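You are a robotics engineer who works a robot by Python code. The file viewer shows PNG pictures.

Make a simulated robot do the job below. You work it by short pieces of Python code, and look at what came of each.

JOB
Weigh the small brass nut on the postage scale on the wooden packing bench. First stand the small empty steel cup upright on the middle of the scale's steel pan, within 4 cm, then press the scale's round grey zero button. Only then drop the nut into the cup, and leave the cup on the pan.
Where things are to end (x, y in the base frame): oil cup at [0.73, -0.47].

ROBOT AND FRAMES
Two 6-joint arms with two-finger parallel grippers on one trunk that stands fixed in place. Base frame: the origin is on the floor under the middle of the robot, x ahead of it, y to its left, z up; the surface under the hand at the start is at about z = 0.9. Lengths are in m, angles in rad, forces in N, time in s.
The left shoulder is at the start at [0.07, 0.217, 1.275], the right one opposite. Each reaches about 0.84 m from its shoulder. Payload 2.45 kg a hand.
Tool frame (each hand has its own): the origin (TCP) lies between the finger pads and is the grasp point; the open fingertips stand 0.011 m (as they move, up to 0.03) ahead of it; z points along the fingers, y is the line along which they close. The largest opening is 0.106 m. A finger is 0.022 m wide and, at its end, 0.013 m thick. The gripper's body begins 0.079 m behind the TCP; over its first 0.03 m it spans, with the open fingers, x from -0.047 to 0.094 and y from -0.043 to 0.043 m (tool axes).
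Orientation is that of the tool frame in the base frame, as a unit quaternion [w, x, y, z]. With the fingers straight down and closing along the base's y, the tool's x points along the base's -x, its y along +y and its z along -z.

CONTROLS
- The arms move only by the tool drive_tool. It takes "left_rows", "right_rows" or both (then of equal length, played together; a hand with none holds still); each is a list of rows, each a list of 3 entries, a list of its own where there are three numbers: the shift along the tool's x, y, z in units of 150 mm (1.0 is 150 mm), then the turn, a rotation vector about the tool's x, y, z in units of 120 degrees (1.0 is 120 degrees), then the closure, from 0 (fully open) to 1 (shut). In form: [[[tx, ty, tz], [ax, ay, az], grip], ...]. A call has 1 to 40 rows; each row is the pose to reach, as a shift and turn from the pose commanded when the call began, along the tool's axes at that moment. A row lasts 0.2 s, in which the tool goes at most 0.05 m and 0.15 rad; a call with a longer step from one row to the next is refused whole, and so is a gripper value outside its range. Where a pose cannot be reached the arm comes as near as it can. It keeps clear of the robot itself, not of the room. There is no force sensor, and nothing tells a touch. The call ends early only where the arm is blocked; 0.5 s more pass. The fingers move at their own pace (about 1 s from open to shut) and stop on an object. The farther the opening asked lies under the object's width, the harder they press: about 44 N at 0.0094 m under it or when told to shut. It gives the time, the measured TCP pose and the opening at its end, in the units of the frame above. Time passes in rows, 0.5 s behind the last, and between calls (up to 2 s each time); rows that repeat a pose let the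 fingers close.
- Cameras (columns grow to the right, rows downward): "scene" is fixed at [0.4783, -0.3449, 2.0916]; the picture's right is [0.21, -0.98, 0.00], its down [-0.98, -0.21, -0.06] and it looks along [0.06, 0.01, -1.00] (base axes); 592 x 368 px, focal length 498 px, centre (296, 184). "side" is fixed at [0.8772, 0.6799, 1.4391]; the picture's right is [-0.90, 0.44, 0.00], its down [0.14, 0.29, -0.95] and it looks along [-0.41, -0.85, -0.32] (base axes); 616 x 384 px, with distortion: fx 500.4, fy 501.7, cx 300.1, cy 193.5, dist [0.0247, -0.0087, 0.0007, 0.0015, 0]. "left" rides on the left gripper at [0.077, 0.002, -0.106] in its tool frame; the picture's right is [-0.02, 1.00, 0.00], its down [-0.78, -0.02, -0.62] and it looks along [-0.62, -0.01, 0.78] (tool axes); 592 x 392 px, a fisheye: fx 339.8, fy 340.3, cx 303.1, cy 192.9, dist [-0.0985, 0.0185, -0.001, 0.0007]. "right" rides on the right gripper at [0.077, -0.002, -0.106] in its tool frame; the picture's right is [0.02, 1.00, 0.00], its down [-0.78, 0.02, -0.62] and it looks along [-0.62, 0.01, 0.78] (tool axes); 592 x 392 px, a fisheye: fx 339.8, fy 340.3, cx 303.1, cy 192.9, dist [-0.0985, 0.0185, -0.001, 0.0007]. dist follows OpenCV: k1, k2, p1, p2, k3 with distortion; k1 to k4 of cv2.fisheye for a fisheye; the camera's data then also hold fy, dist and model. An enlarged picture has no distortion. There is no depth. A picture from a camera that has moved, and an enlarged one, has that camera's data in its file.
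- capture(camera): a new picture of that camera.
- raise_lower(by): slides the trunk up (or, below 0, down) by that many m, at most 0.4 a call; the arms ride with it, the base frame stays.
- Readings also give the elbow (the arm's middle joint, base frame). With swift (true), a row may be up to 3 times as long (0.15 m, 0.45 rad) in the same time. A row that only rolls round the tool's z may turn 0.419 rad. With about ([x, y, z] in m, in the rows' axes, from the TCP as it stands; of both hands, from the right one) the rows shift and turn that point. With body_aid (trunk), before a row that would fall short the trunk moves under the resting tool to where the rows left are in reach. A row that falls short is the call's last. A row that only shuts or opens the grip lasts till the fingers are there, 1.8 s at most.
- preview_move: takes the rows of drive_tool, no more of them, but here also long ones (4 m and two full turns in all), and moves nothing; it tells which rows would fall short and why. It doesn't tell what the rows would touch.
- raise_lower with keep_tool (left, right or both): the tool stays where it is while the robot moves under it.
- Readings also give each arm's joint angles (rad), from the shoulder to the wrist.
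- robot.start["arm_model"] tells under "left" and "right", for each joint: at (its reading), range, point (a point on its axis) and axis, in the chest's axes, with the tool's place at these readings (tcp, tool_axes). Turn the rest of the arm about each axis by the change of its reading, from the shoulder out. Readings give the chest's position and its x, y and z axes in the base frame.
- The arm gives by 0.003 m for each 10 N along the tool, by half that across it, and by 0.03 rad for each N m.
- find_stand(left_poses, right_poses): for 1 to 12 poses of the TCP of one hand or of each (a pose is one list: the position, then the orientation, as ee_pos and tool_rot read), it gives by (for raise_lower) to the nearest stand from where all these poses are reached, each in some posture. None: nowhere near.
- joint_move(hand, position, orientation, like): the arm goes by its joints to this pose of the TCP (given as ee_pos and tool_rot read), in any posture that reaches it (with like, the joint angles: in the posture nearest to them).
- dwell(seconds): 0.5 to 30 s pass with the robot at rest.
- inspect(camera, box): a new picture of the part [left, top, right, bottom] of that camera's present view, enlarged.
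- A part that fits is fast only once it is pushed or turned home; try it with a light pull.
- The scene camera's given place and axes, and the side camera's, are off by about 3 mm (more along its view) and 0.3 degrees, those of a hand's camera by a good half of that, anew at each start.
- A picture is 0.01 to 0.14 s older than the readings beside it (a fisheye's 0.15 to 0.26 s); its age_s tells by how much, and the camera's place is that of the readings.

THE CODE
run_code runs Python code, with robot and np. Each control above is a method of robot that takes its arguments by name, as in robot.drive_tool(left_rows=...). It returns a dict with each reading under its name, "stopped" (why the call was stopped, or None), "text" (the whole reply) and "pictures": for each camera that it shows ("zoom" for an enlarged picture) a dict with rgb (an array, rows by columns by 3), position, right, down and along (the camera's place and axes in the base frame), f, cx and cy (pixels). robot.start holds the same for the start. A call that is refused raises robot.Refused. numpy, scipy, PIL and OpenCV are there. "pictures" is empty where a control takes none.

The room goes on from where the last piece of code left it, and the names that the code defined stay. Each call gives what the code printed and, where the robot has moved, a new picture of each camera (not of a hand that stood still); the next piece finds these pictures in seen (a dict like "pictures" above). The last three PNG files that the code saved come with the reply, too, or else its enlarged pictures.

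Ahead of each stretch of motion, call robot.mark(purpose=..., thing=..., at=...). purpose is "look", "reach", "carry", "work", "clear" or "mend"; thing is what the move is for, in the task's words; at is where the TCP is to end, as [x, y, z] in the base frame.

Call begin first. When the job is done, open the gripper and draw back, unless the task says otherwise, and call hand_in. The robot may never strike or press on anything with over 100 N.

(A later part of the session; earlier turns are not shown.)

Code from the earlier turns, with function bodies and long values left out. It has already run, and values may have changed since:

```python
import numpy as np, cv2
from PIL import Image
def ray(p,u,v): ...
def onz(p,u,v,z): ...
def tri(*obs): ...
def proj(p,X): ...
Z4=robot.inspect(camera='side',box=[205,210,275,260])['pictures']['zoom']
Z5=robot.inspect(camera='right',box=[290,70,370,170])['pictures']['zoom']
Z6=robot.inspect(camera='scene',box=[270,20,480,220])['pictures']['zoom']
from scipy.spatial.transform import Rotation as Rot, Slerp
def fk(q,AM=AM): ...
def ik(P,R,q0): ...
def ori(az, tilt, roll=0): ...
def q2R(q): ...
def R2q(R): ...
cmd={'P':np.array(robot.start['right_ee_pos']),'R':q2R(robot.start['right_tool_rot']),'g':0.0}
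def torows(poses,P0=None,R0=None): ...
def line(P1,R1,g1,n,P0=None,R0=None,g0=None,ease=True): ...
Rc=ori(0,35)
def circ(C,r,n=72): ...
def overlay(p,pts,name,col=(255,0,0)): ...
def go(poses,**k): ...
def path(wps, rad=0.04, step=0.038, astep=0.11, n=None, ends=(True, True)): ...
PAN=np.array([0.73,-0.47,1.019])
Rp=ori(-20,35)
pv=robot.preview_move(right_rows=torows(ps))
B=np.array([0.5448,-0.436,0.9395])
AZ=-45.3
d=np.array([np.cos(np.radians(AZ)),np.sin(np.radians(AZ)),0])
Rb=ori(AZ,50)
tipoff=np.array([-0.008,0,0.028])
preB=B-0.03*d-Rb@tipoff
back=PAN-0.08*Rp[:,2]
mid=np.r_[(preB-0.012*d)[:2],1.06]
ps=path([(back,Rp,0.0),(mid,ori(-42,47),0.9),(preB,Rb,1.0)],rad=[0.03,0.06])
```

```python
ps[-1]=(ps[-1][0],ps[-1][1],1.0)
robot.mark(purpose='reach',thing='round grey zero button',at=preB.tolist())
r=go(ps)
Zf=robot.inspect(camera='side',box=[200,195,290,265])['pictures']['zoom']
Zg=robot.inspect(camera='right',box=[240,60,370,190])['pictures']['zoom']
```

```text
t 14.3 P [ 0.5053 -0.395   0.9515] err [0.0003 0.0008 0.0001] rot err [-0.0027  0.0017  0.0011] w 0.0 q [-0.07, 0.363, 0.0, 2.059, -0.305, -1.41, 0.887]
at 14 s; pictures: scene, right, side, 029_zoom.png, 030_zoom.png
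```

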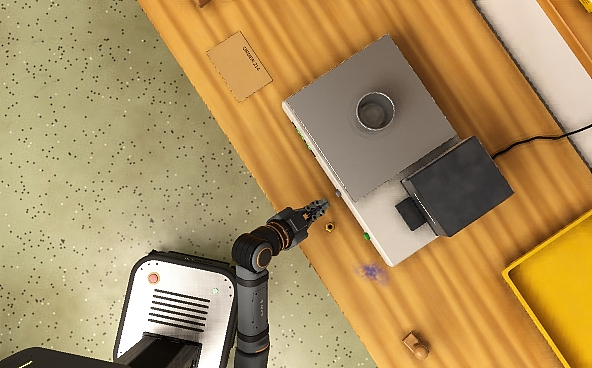

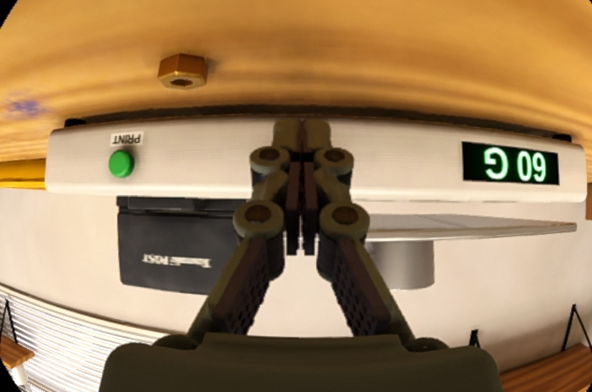

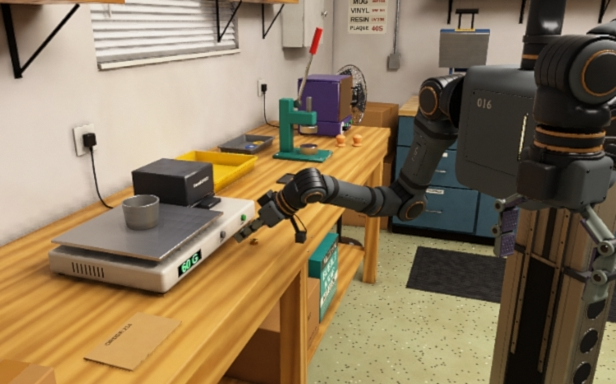

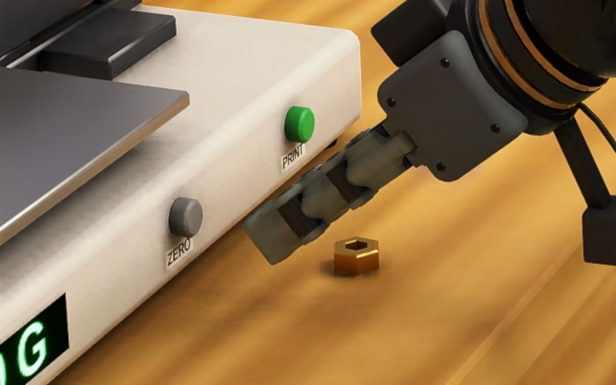

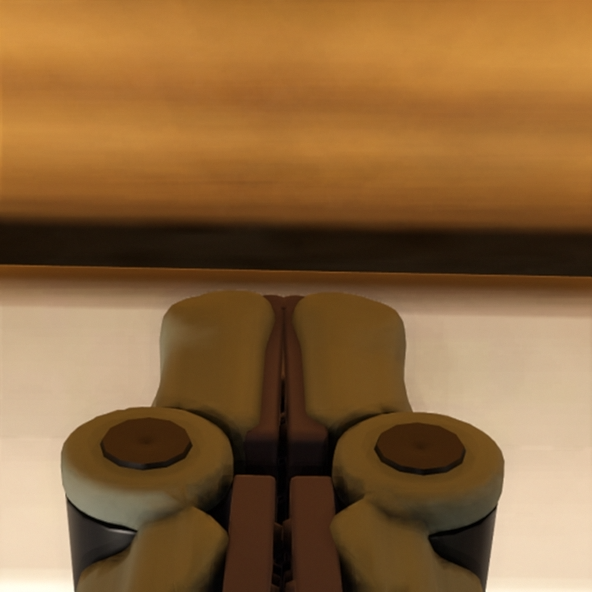

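```python
H3=seen['right']
Pm=np.array(r['right_ee_pos']);Rm=q2R(r['right_tool_rot'])
Zh=robot.inspect(camera='right',box=[145,40,220,105])['pictures']['zoom']
Zi=robot.inspect(camera='right',box=[90,120,160,190])['pictures']['zoom']
Zj=robot.inspect(camera='scene',box=[295,175,375,245])['pictures']['zoom']
tip=[Pm+Rm@np.array([x,y,z]) for x in (-.011,.011) for y in (-.013,.013) for z in (0.03,)]
for t in tip: print(t,proj(Zf,t),proj(Zg,t))
overlay(Zf,tip+[B],'a.png')
Image.fromarray(np.hstack([Zh['rgb'],Zi['rgb']])).save('b.png')
overlay(Zj,[t+[-.003,.007,0] for t in tip+[B]],'c.png')
print(proj(H3,B), proj(Zh,[0.4662,-0.438,0.9087]))
```

```text
[ 0.5172 -0.4255  0.9407] [257.5726 211.8414] [189.507  461.7868]
[ 0.5357 -0.4072  0.9406] [231.5973 233.997 ] [417.3977 465.8446]
[ 0.5072 -0.4155  0.9238] [287.3229 250.1153] [184.7419 283.2868]
[ 0.5257 -0.3972  0.9238] [261.9323 272.9741] [433.661  288.0741]
[304.5594 163.3747] [309.884  379.0757]
at 14 s; pictures: a.png, b.png, c.png
```

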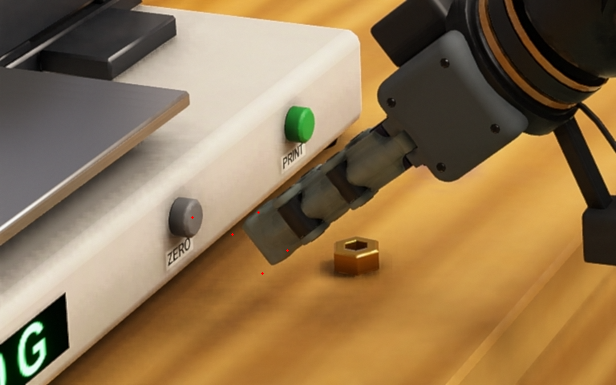

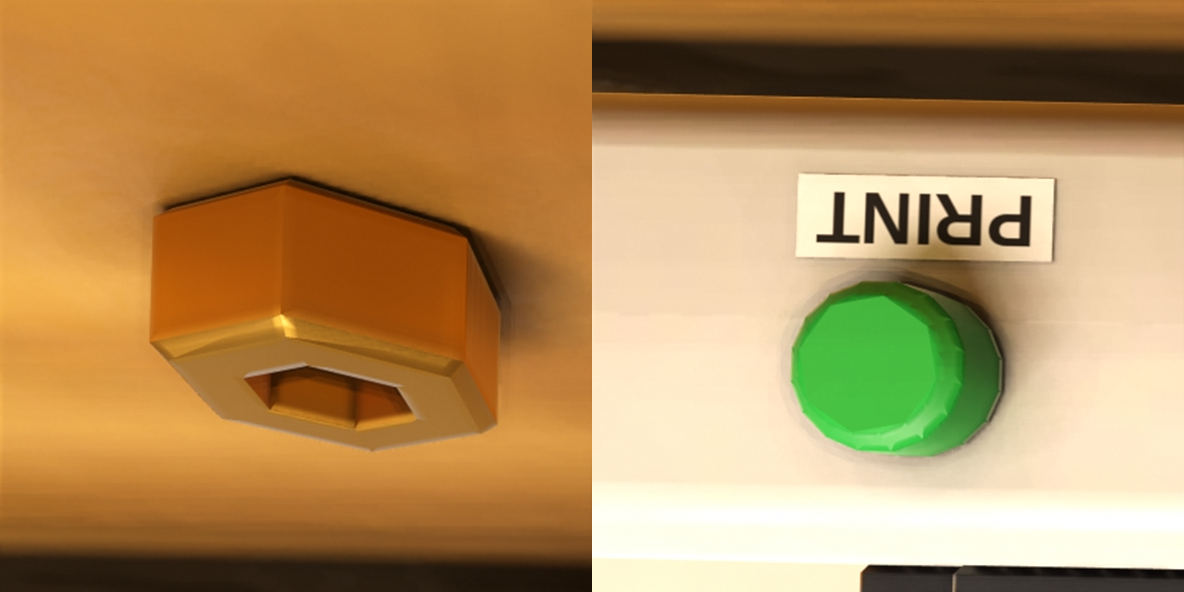

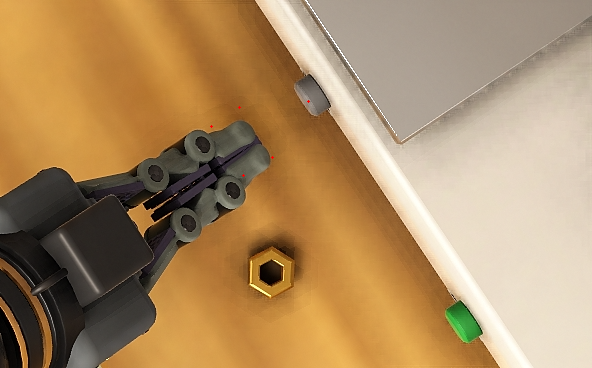

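```python
N,e=tri((Zh,331,396),(Z5,262,131));print('nut',N,e, tri((Zh,331,396),(Z4,414,229)))
print('nut scene',onz(Zj,272,271,N[2]))
G,e=tri((Zi,278,364),(Z4,343,59));print('green',G,e)
off=N-onz(Zj,272,271,N[2]);print('scene offset',off)
print('green scene',onz(Zj,456,326,G[2])+off,'zero scene',onz(Zj,304,99.5,G[2])+off,'tip scene',onz(Zj,257,140,0.941)+off, 'tip model',Pm+Rm@[-.011,0,.028])
print('zero via hand0',onz(Z5,257,487,G[2]))
# nut corners in the start view
cs=[onz(Z5,*q,N[2]) for q in [(258,87),(303,106),(308,152),(267,182),(222,165),(217,118)]]
for c in cs: print(c-N, np.degrees(np.arctan2(*(c-N)[[1,0]])))
cs=[onz(Zh,*q,N[2]-0.001) for q in [(150,340),(283,314),(464,363),(498,421)]]
for c in cs: print(c-N, np.degrees(np.arctan2(*(c-N)[[1,0]])))
# nut's foot
o,dd=ray(Zh,289,178);c=cs[1];t=np.linalg.norm((c-o)[:2])/np.linalg.norm(dd[:2]);print('foot',o+t*dd)
```

```text
nut [ 0.467  -0.438   0.9093] [0.0007082501431430847, 0.0007082501431428417] (array([ 0.4668, -0.4355,  0.9101]), [0.0002998144135791058, 0.00029981441357911114])
nut scene [ 0.465  -0.431   0.9093]
green [ 0.4603 -0.5194  0.9395] [0.00016230405756834768, 0.00016230405756819785]
scene offset [ 0.0021 -0.007   0.    ]
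green scene [ 0.4606 -0.5196  0.9395] zero scene [ 0.5441 -0.4343  0.9395] tip scene [ 0.5223 -0.4176  0.941 ] tip model [ 0.5254 -0.4153  0.9419]
zero via hand0 [ 0.5445 -0.4358  0.9395]
[-0.011  -0.0018  0.    ] -170.74361807235078
[-0.0069  0.0089  0.    ] 127.61194987754975
[0.004 0.011 0.   ] 69.81711263815485
[0.0116 0.0018 0.    ] 8.895317675159776
[ 0.0077 -0.0091  0.    ] -49.840518864660226
[-0.0036 -0.0109  0.    ] -108.11955678164682
[-0.0109 -0.0026 -0.001 ] -166.54538690227986
[-0.0063  0.0086 -0.001 ] 126.4232842751487
[ 0.0058  0.0101 -0.001 ] 60.33568617379171
[ 0.0129  0.0017 -0.001 ] 7.657800183748859
foot [ 0.4608 -0.4294  0.8991]
at 14 s; pictures: none, as the robot has not moved
```

```python
lat=Rb[:,1]*0.0025
P0=cmd['P'].copy()
ps=[(P0+d*s+lat*f,Rb,1.0) for s,f in [(0.009,.5),(0.019,1),(0.026,1),(0.030,1),(0.0325,1)]]
robot.mark(purpose='work',thing='round grey zero button',at=ps[-1][0].tolist())
r=go(ps)
Zk=robot.inspect(camera='side',box=[170,205,270,285])['pictures']['zoom']
Zl=robot.inspect(camera='scene',box=[295,175,375,245])['pictures']['zoom']
```

```text
t 15.7 P [ 0.5274 -0.4146  0.9511] err [-0.0022  0.0025 -0.0003] rot err [ 0.0037  0.0078 -0.002 ] w 0.0 q [0.005, 0.415, 0.0, 1.96, -0.239, -1.386, 0.892]
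at 16 s; pictures: scene, right, side, 036_zoom.png, 037_zoom.png
```

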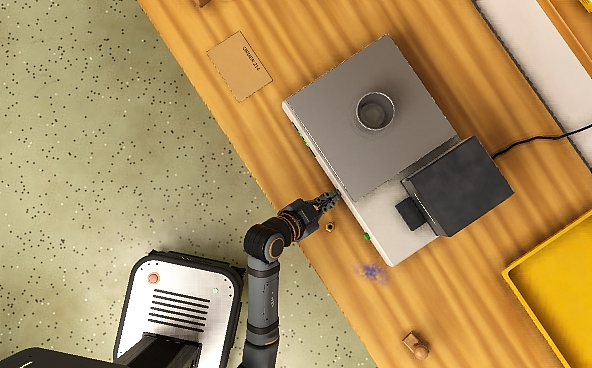

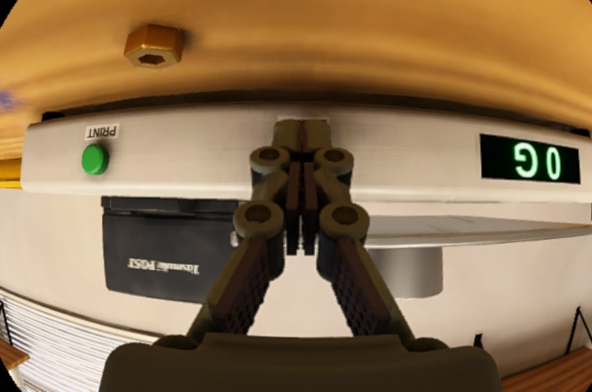

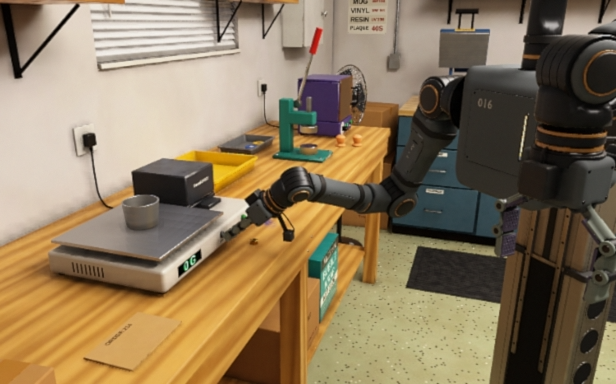

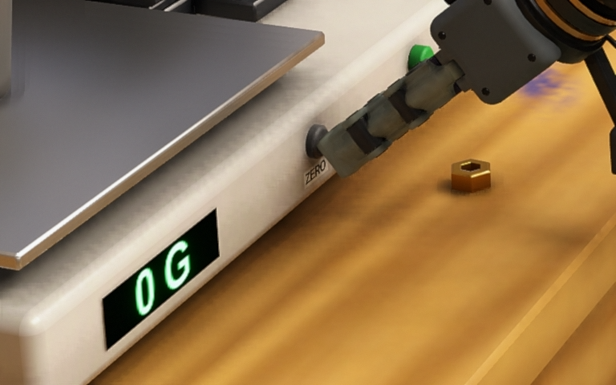

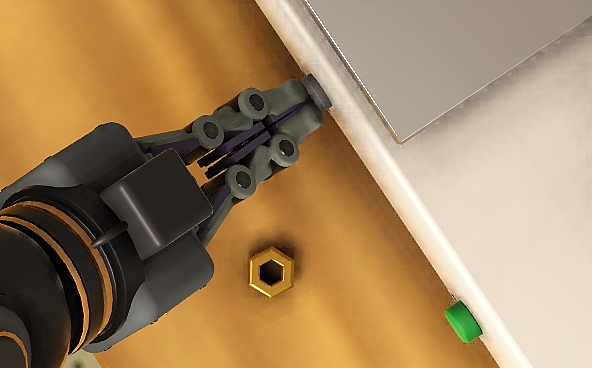

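```python
NUT=np.array([0.467,-0.4365,0.9305]);Rn=ori(-51,0)
P0=cmd['P'].copy()
ps=path([(P0-d*0.035+[0,0,0.006],ori(-46,44),0.95),(NUT+[0,0,0.05],Rn,0.57),(NUT,Rn,0.57)],rad=[0.015,0.02],step=0.025,astep=0.125)
for p in ps: print(p[0],round(p[2],2),'tip',p[0]+p[1]@[0.0,0,0.029], 'face gap',round(float((B-(p[0]+p[1]@[-0.011,0,0.029]))@d),4))
robot.mark(purpose='reach',thing='small brass nut',at=NUT.tolist())
r=go(ps)
Zm=robot.inspect(camera='right',box=[230,70,380,190])['pictures']['zoom']
Zn=robot.inspect(camera='side',box=[220,210,290,260])['pictures']['zoom']
```

```text
[ 0.5233 -0.4107  0.9529] 0.99 tip [ 0.5385 -0.4262  0.9337] face gap 0.0041
[ 0.5112 -0.3993  0.956 ] 0.96 tip [ 0.5256 -0.4141  0.9355] face gap 0.0213
[ 0.5011 -0.3986  0.9601] 0.9 tip [ 0.5136 -0.4117  0.9374] face gap 0.0307
[ 0.4948 -0.4041  0.9636] 0.85 tip [ 0.5054 -0.4154  0.939 ] face gap 0.0331
[ 0.4892 -0.4106  0.967 ] 0.79 tip [ 0.4978 -0.4198  0.9409] face gap 0.0347
[ 0.4836 -0.4171  0.9704] 0.74 tip [ 0.4901 -0.4242  0.943 ] face gap 0.0365
[ 0.478  -0.4237  0.9737] 0.68 tip [ 0.4823 -0.4284  0.9455] face gap 0.0386
[ 0.4724 -0.4302  0.975 ] 0.62 tip [ 0.4745 -0.4325  0.9462] face gap 0.041
[ 0.4672 -0.4363  0.9651] 0.57 tip [ 0.4673 -0.4364  0.9361] face gap 0.0433
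[ 0.467  -0.4365  0.9469] 0.57 tip [ 0.467  -0.4365  0.9179] face gap 0.0434
[ 0.467  -0.4365  0.9355] 0.57 tip [ 0.467  -0.4365  0.9065] face gap 0.0434
[ 0.467  -0.4365  0.9305] 0.57 tip [ 0.467  -0.4365  0.9015] face gap 0.0434
t 19.2 P [ 0.4672 -0.4385  0.9305] err [ 0.0002 -0.002   0.    ] rot err [ 0.0018 -0.0009  0.0031] w 0.0458 q [0.241, 0.792, 0.0, 1.627, 0.803, -1.85, 0.929]
at 19 s; pictures: scene, right, side, 040_zoom.png, 041_zoom.png
```

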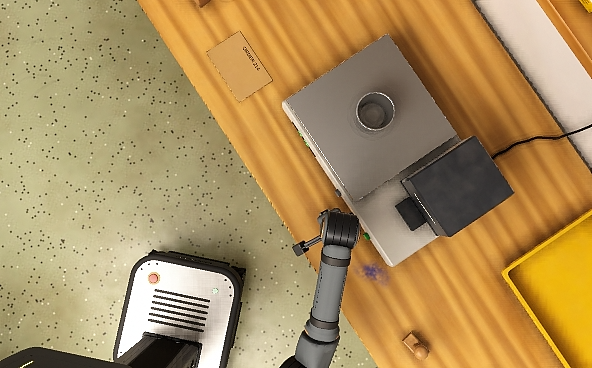

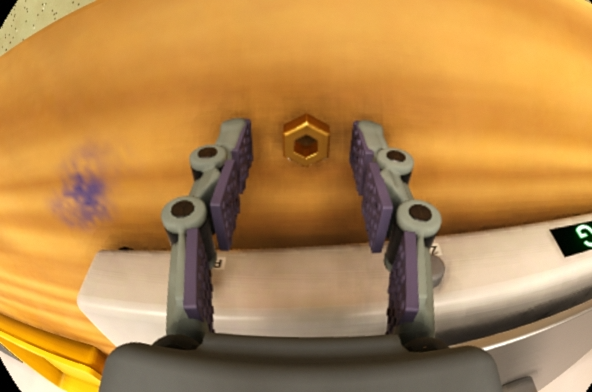

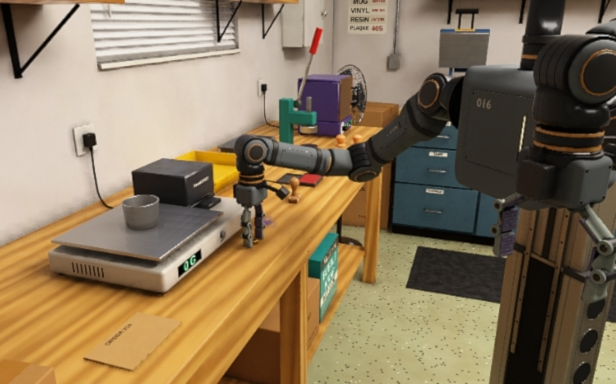

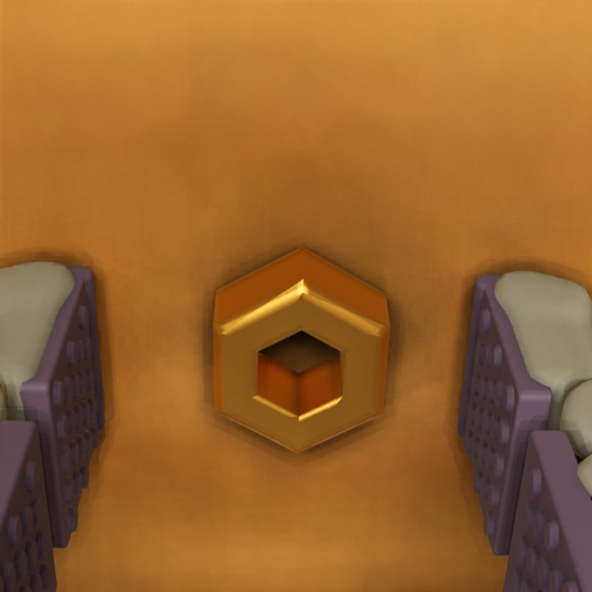

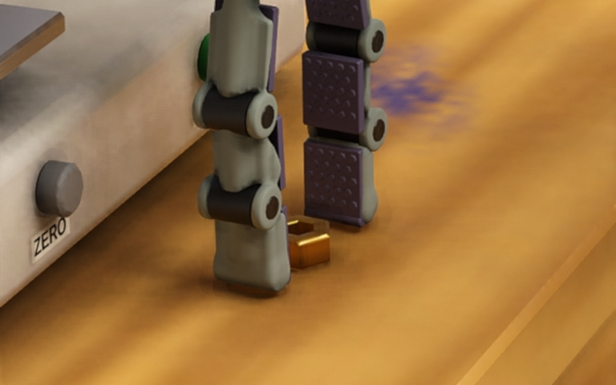

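```python
r=go([(NUT,Rn,0.9)])
Zo=robot.inspect(camera='right',box=[250,90,360,190])['pictures']['zoom']
Zp=robot.inspect(camera='scene',box=[335,75,415,150])['pictures']['zoom']
print(onz(Zo,296,296,0.9097))
```

```text
t 20.2 P [ 0.4673 -0.4385  0.9304] err [ 0.0003 -0.002  -0.0001] rot err [0.0009 0.0018 0.0031] w 0.0208 q [0.243, 0.791, 0.0, 1.625, 0.803, -1.852, 0.929]
[ 0.4638 -0.4325  0.9097]
at 20 s; pictures: scene, right, side, 044_zoom.png, 045_zoom.png
```

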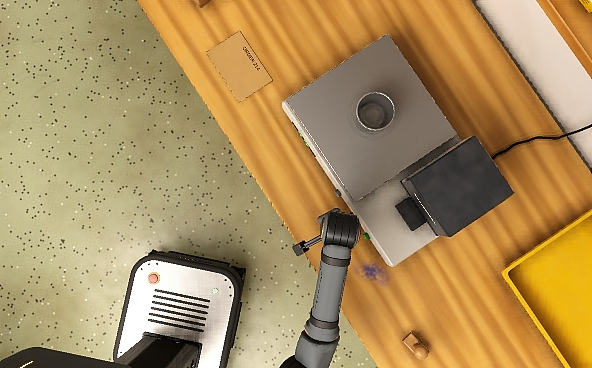

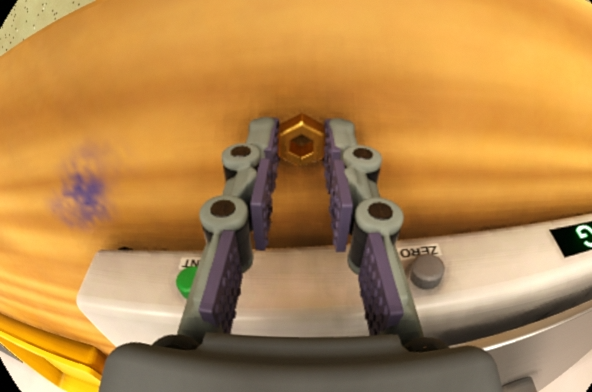

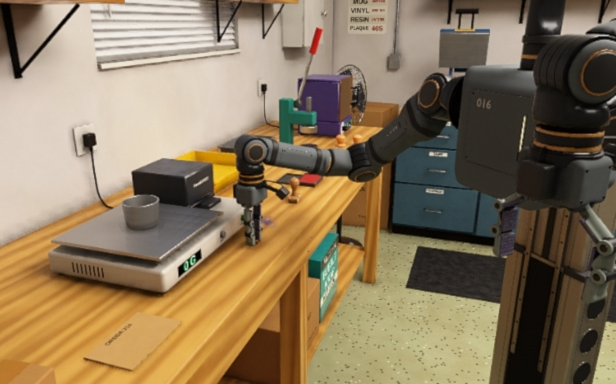

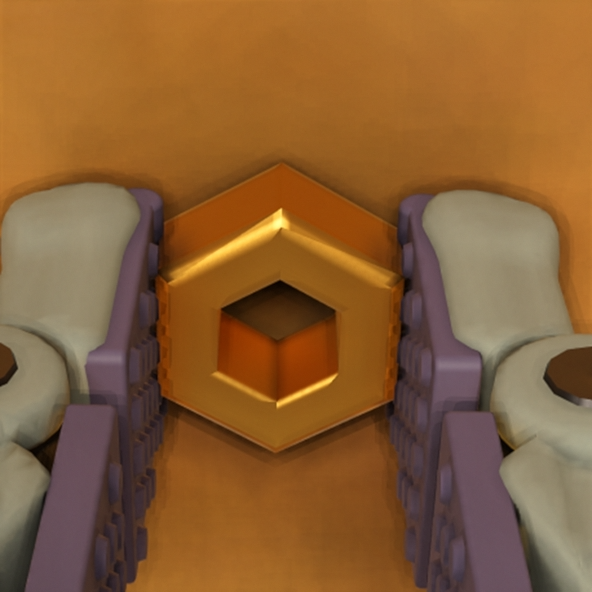

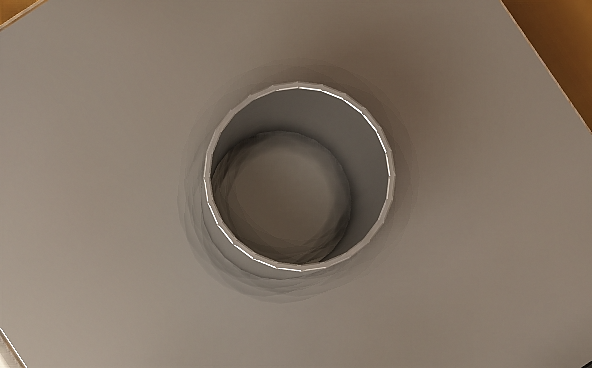

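```python
C=onz(Zp,300,176,1.043)+[0.005,-0.005,0];print('cup by scene',C)
CC=np.array([0.7303,-0.471,1.045]);Rd=ori(-30,35)
fw=np.array([np.cos(np.radians(-30)),np.sin(np.radians(-30)),0])
DROP=CC+0.004*fw-Rd@np.array([0.002,0,0.026])
ps=path([(NUT+[0,0,0.15],ori(-48,8),0.9),(DROP+[-0.006,0.003,0.045],Rd,0.9),(DROP,Rd,0.9)],rad=[0.06,0.03])
for p in ps: print(p[0],'nut',p[0]+p[1]@[0.002,0,0.026],ik(p[0],p[1],np.array(r['right_joint angles']))[0])
pv=robot.preview_move(right_rows=torows(ps));print(pv['text'])
if 'every row' in pv['text'] and np.linalg.norm((C-CC)[:2])<0.006:
    robot.mark(purpose='carry',thing='small brass nut',at=DROP.tolist())
    r=go(ps)
    Zq=robot.inspect(camera='side',box=[105,160,195,240])['pictures']['zoom']
```

```text
cup by scene [ 0.732 -0.471  1.043]
[ 0.467  -0.4365  0.9449] nut [ 0.466  -0.4352  0.9188] [ 0.2564  0.8051  0.      1.6499  0.8106 -1.8733  0.942 ]
[ 0.467  -0.4365  0.9718] nut [ 0.4664 -0.4357  0.9457] [ 0.2756  0.8458  0.      1.7012  0.8449 -1.909   0.9689]
[ 0.467  -0.4365  1.0077] nut [ 0.4669 -0.4364  0.9817] [ 0.3145  0.8931  0.      1.7573  0.8852 -1.9591  0.9969]
[ 0.4697 -0.4368  1.0434] nut [ 0.4703 -0.4374  1.0174] [ 0.3705  0.9253  0.      1.7973  0.9085 -2.0071  1.0067]
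[ 0.4881 -0.4388  1.0734] nut [ 0.4899 -0.4404  1.0475] [ 0.438   0.9198  0.      1.8034  0.8731 -2.0071  0.9585]
[ 0.5207 -0.4423  1.0872] nut [ 0.5239 -0.445   1.0615] [ 0.5398  0.8057  0.      1.7367  0.696  -2.0071  0.8167]
[ 0.5561 -0.4461  1.0919] nut [ 0.5608 -0.4497  1.0665] [ 0.665   0.6527  0.      1.6146  0.4586 -2.0071  0.6442]
[ 0.5915 -0.4499  1.0965] nut [ 0.5977 -0.4544  1.0715] [ 0.7554  0.5611  0.      1.5012  0.31   -1.9409  0.5233]
[ 0.6269 -0.4537  1.101 ] nut [ 0.6347 -0.4589  1.0766] [ 0.8282  0.4994  0.      1.3881  0.214  -1.8333  0.4333]
[ 0.6623 -0.4576  1.1055] nut [ 0.6716 -0.4634  1.0819] [ 0.9027  0.4484  0.      1.2615  0.1394 -1.7099  0.3577]
[ 0.6978 -0.4614  1.1091] nut [ 0.7086 -0.4678  1.0862] [ 0.982   0.4057  0.      1.1149  0.0803 -1.5695  0.2928]
[ 0.7187 -0.4646  1.093 ] nut [ 0.7302 -0.4713  1.0705] [ 1.0059  0.3845  0.      1.0075  0.0561 -1.4487  0.2676]
[ 0.7212 -0.4658  1.0753] nut [ 0.7327 -0.4725  1.0528] [ 0.9877  0.3818  0.      0.9818  0.0569 -1.4054  0.2723]
[ 0.7223 -0.4664  1.0674] nut [ 0.7338 -0.473   1.045 ] [ 0.9805  0.3804  0.      0.9692  0.0569 -1.386   0.2742]
right hand would fall short: row 5, 6, 7 (row 5: joint 5 at its end (1 is at the shoulder); short by 0.025 m and 0.035 rad; another posture of the arm reaches the last pose; with body_aid the robot looks for a place from which the rows are in reach)
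at 20 s; pictures: scene, side
```

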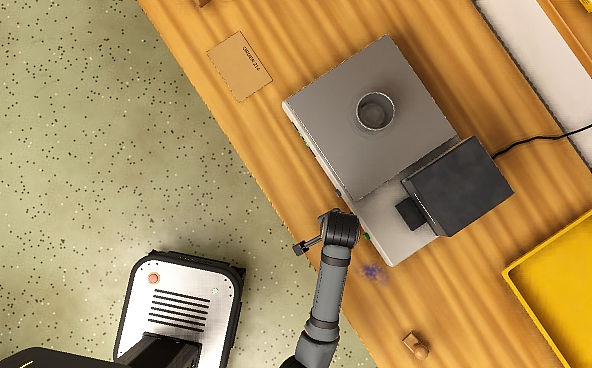

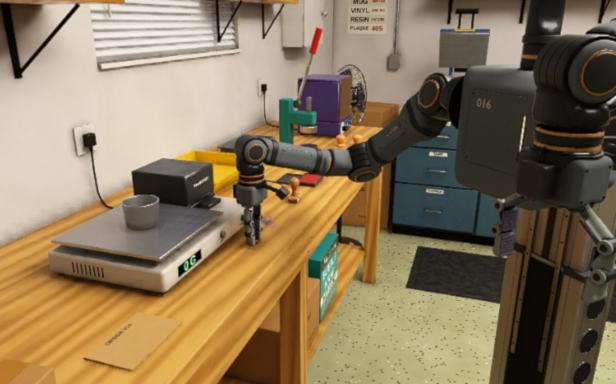

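```python
ps=path([(NUT+[0,0,0.025],Rn,0.9),(NUT+[0.005,0,0.14],ori(-36,28),0.9),(DROP+[-0.006,0.003,0.045],Rd,0.9),(DROP,Rd,0.9)],rad=[0.012,0.055,0.03],astep=0.12)
for p in ps: print(p[0],'nut',p[0]+p[1]@[0.002,0,0.026],ik(p[0],p[1],np.array(r['right_joint angles']))[0])
pv=robot.preview_move(right_rows=torows(ps));print(pv['text'])
if 'every row' in pv['text']:
    robot.mark(purpose='carry',thing='small brass nut',at=DROP.tolist())
    r=go(ps)
    Zq=robot.inspect(camera='side',box=[105,160,195,240])['pictures']['zoom']
```

```text
[ 0.467  -0.4365  0.9449] nut [ 0.4657 -0.4349  0.9189] [ 0.2653  0.8015  0.      1.6373  0.8155 -1.8818  0.9406]
[ 0.4676 -0.4365  0.9689] nut [ 0.4674 -0.436   0.9428] [ 0.2565  0.853   0.      1.7153  0.842  -1.8829  0.9616]
[ 0.4686 -0.4365  0.9925] nut [ 0.4703 -0.4378  0.9665] [ 0.2181  0.9313  0.      1.823   0.8623 -1.8371  0.9831]
[ 0.4696 -0.4365  1.016 ] nut [ 0.4733 -0.4394  0.9904] [ 0.1766  1.0309  0.      1.9205  0.8916 -1.7716  1.0121]
[ 0.4739 -0.4369  1.0397] nut [ 0.4796 -0.4412  1.0147] [ 0.1465  1.1321  0.      1.9967  0.9109 -1.6974  1.0353]
[ 0.4897 -0.4385  1.0638] nut [ 0.4975 -0.4442  1.0396] [ 0.1926  1.1149  0.      2.0209  0.838  -1.6946  0.9771]
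[ 0.5216 -0.442   1.0789] nut [ 0.5307 -0.4482  1.0553] [ 0.3401  0.9117  0.      1.9425  0.6406 -1.7815  0.7912]
[ 0.5568 -0.4458  1.0851] nut [ 0.5663 -0.4522  1.0616] [ 0.4785  0.7397  0.      1.8129  0.4683 -1.8111  0.628 ]
[ 0.5919 -0.4497  1.0911] nut [ 0.6019 -0.4561  1.0679] [ 0.5992  0.6218  0.      1.6729  0.3379 -1.787   0.5063]
[ 0.6271 -0.4536  1.0971] nut [ 0.6375 -0.4601  1.0741] [ 0.714   0.5343  0.      1.5201  0.2364 -1.732   0.4136]
[ 0.6623 -0.4574  1.1032] nut [ 0.6731 -0.464   1.0804] [ 0.8303  0.4662  0.      1.3494  0.155  -1.6545  0.3419]
[ 0.6976 -0.4614  1.1083] nut [ 0.7088 -0.468   1.0857] [ 0.9543  0.4113  0.      1.1509  0.0869 -1.5538  0.2863]
[ 0.7187 -0.4646  1.093 ] nut [ 0.7302 -0.4713  1.0705] [ 1.0057  0.3846  0.      1.0078  0.0562 -1.4485  0.2676]
[ 0.7212 -0.4658  1.0753] nut [ 0.7327 -0.4725  1.0528] [ 0.9876  0.3818  0.      0.9818  0.0569 -1.4054  0.2723]
[ 0.7223 -0.4664  1.0674] nut [ 0.7338 -0.473   1.045 ] [ 0.9805  0.3804  0.      0.9692  0.0569 -1.386   0.2742]
every row is in reach
t 23.8 P [ 0.7216 -0.4645  1.0681] err [-0.0007  0.0019  0.0007] rot err [-0.0035 -0.0003  0.0027] w 0.0208 q [0.967, 0.384, 0.0, 0.998, 0.059, -1.398, 0.276]
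at 24 s; pictures: scene, right, side, 051_zoom.png
```

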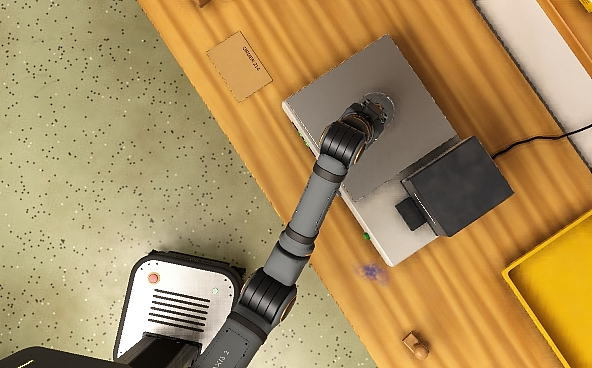

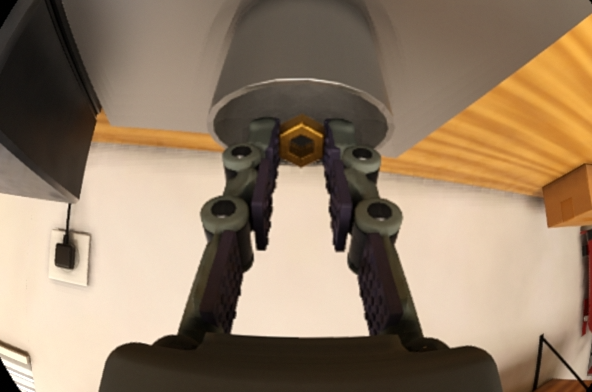

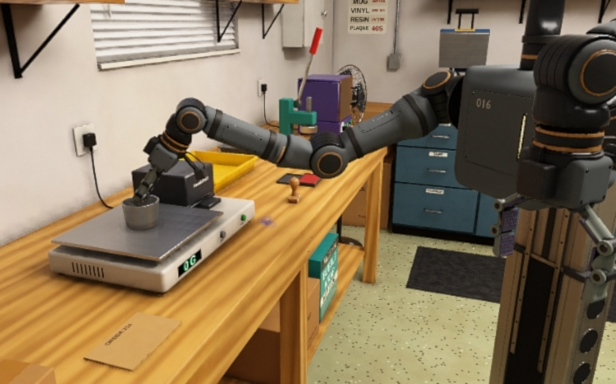

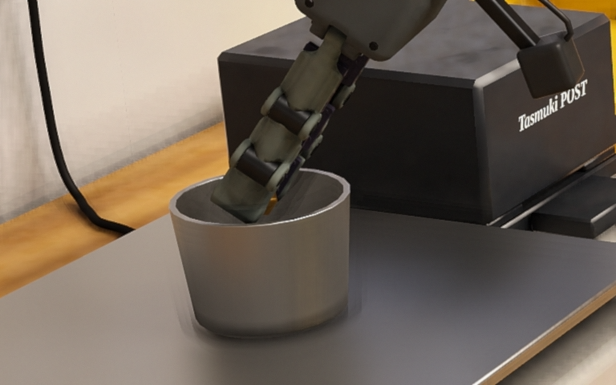

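```python
robot.mark(purpose='clear',thing='small brass nut',at=DROP.tolist())
r=go([(DROP,Rd,0.70)])
Zq=robot.inspect(camera='side',box=[100,170,220,290])['pictures']['zoom']
```

```text
t 24.5 P [ 0.722  -0.4649  1.0681] err [-0.0003  0.0015  0.0007] rot err [-0.0048  0.0001  0.0003] w 0.0316 q [0.97, 0.382, 0.0, 0.991, 0.058, -1.396, 0.276]
at 25 s; pictures: scene, right, side, 054_zoom.png
```

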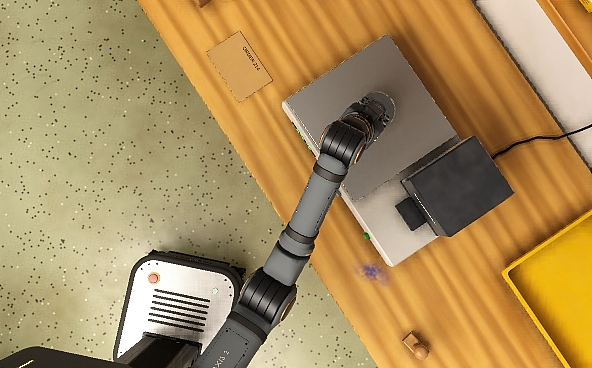

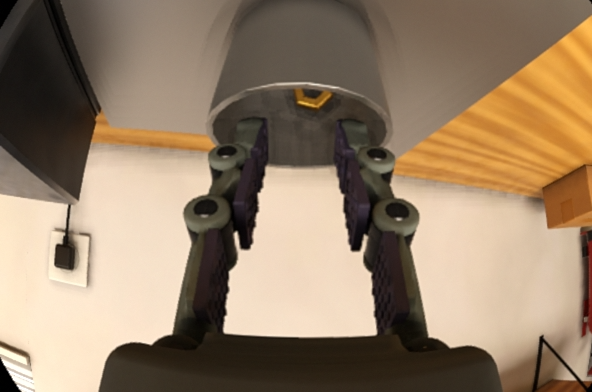

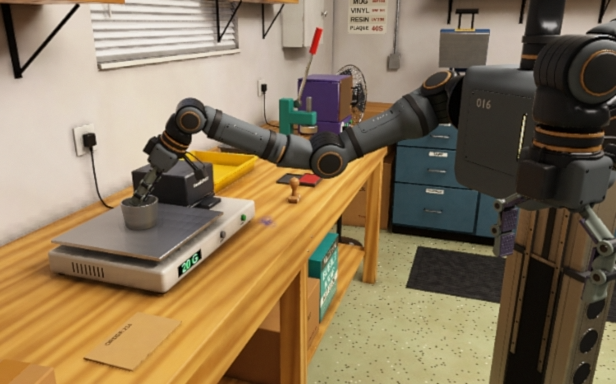

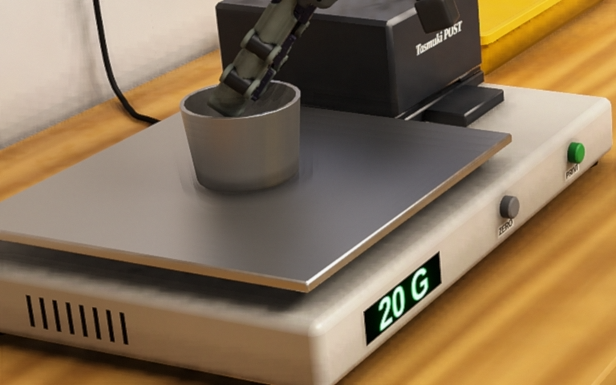

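```python
END=np.array([0.57,-0.40,1.14])
ps=path([(DROP-0.055*Rd[:,2],Rd,0.70),(END,ori(-30,40),0.0)],rad=[0.02])
print([ik(p[0],p[1],np.array(r['right_joint angles']))[0][5].round(2) for p in ps])
robot.mark(purpose='clear',thing='small empty steel cup',at=END.tolist())
r=go(ps)
Zr=robot.inspect(camera='scene',box=[275,25,470,215])['pictures']['zoom']
Zs=robot.inspect(camera='scene',box=[340,80,410,142])['pictures']['zoom']
Zt=robot.inspect(camera='side',box=[40,170,280,320])['pictures']['zoom']
```

```text
[np.float64(-1.44), np.float64(-1.52), np.float64(-1.63), np.float64(-1.71), np.float64(-1.78), np.float64(-1.83), np.float64(-1.85), np.float64(-1.86)]
t 26.7 P [ 0.5707 -0.3999  1.1399] err [ 0.0007  0.0001 -0.0001] rot err [0.001  0.0007 0.0008] w 0.1062 q [0.543, 0.599, 0.0, 1.965, 0.281, -1.866, 0.552]
at 27 s; pictures: scene, right, side, 057_zoom.png, 058_zoom.png, 059_zoom.png
```

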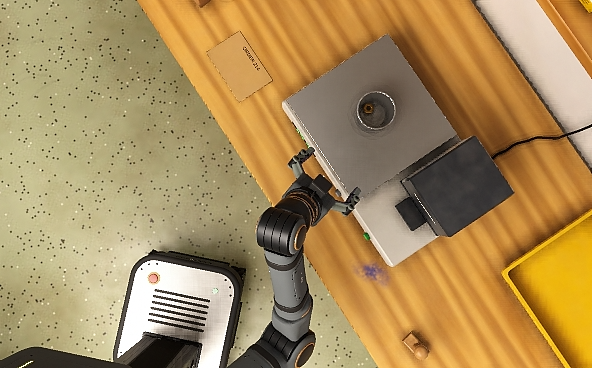

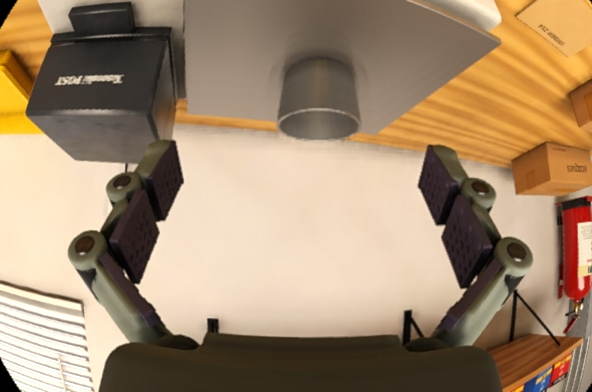

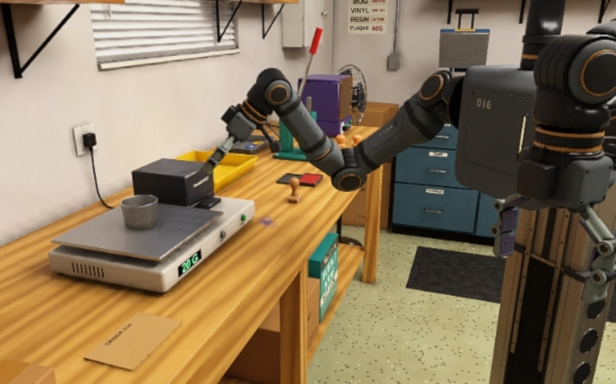

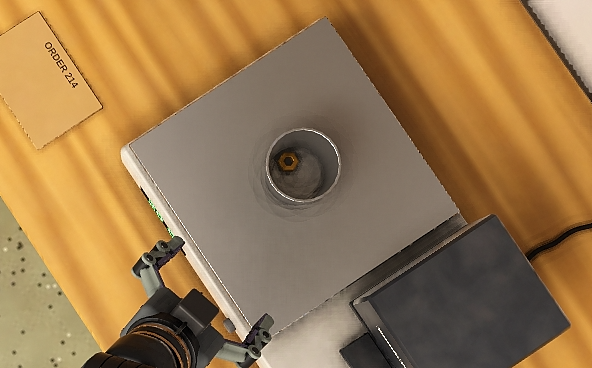

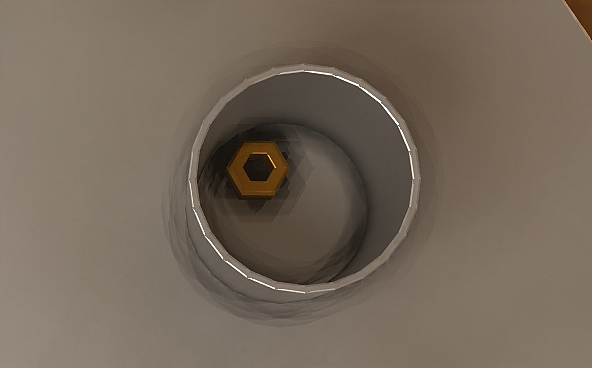

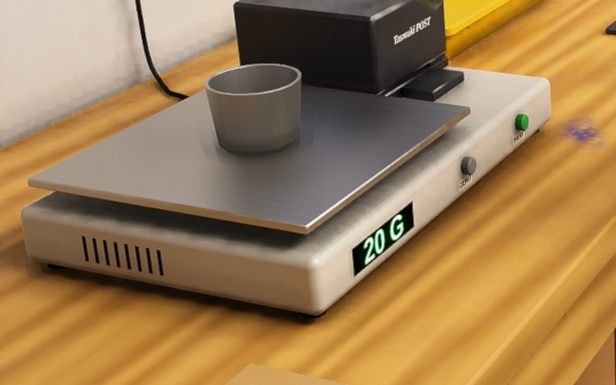

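```python
cup=onz(Zs,304,179,1.043);pan=np.mean(c0:=[onz(Z6,*q,0.984) for q in [(133,147),(321,26),(447,211),(259,334)]],0)
print('cup',cup,'pan',pan,'offset',np.linalg.norm((cup-pan)[:2]),'corrected cup',cup[:2]+[0.005,-0.005])
```

```text
cup [ 0.7288 -0.4668  1.043 ] pan [ 0.7253 -0.4667  0.984 ] offset 0.003501262368470939 corrected cup [ 0.7338 -0.4718]
at 27 s; pictures: none, as the robot has not moved
```

Request:
hand_in()

```text
Handed in.
```

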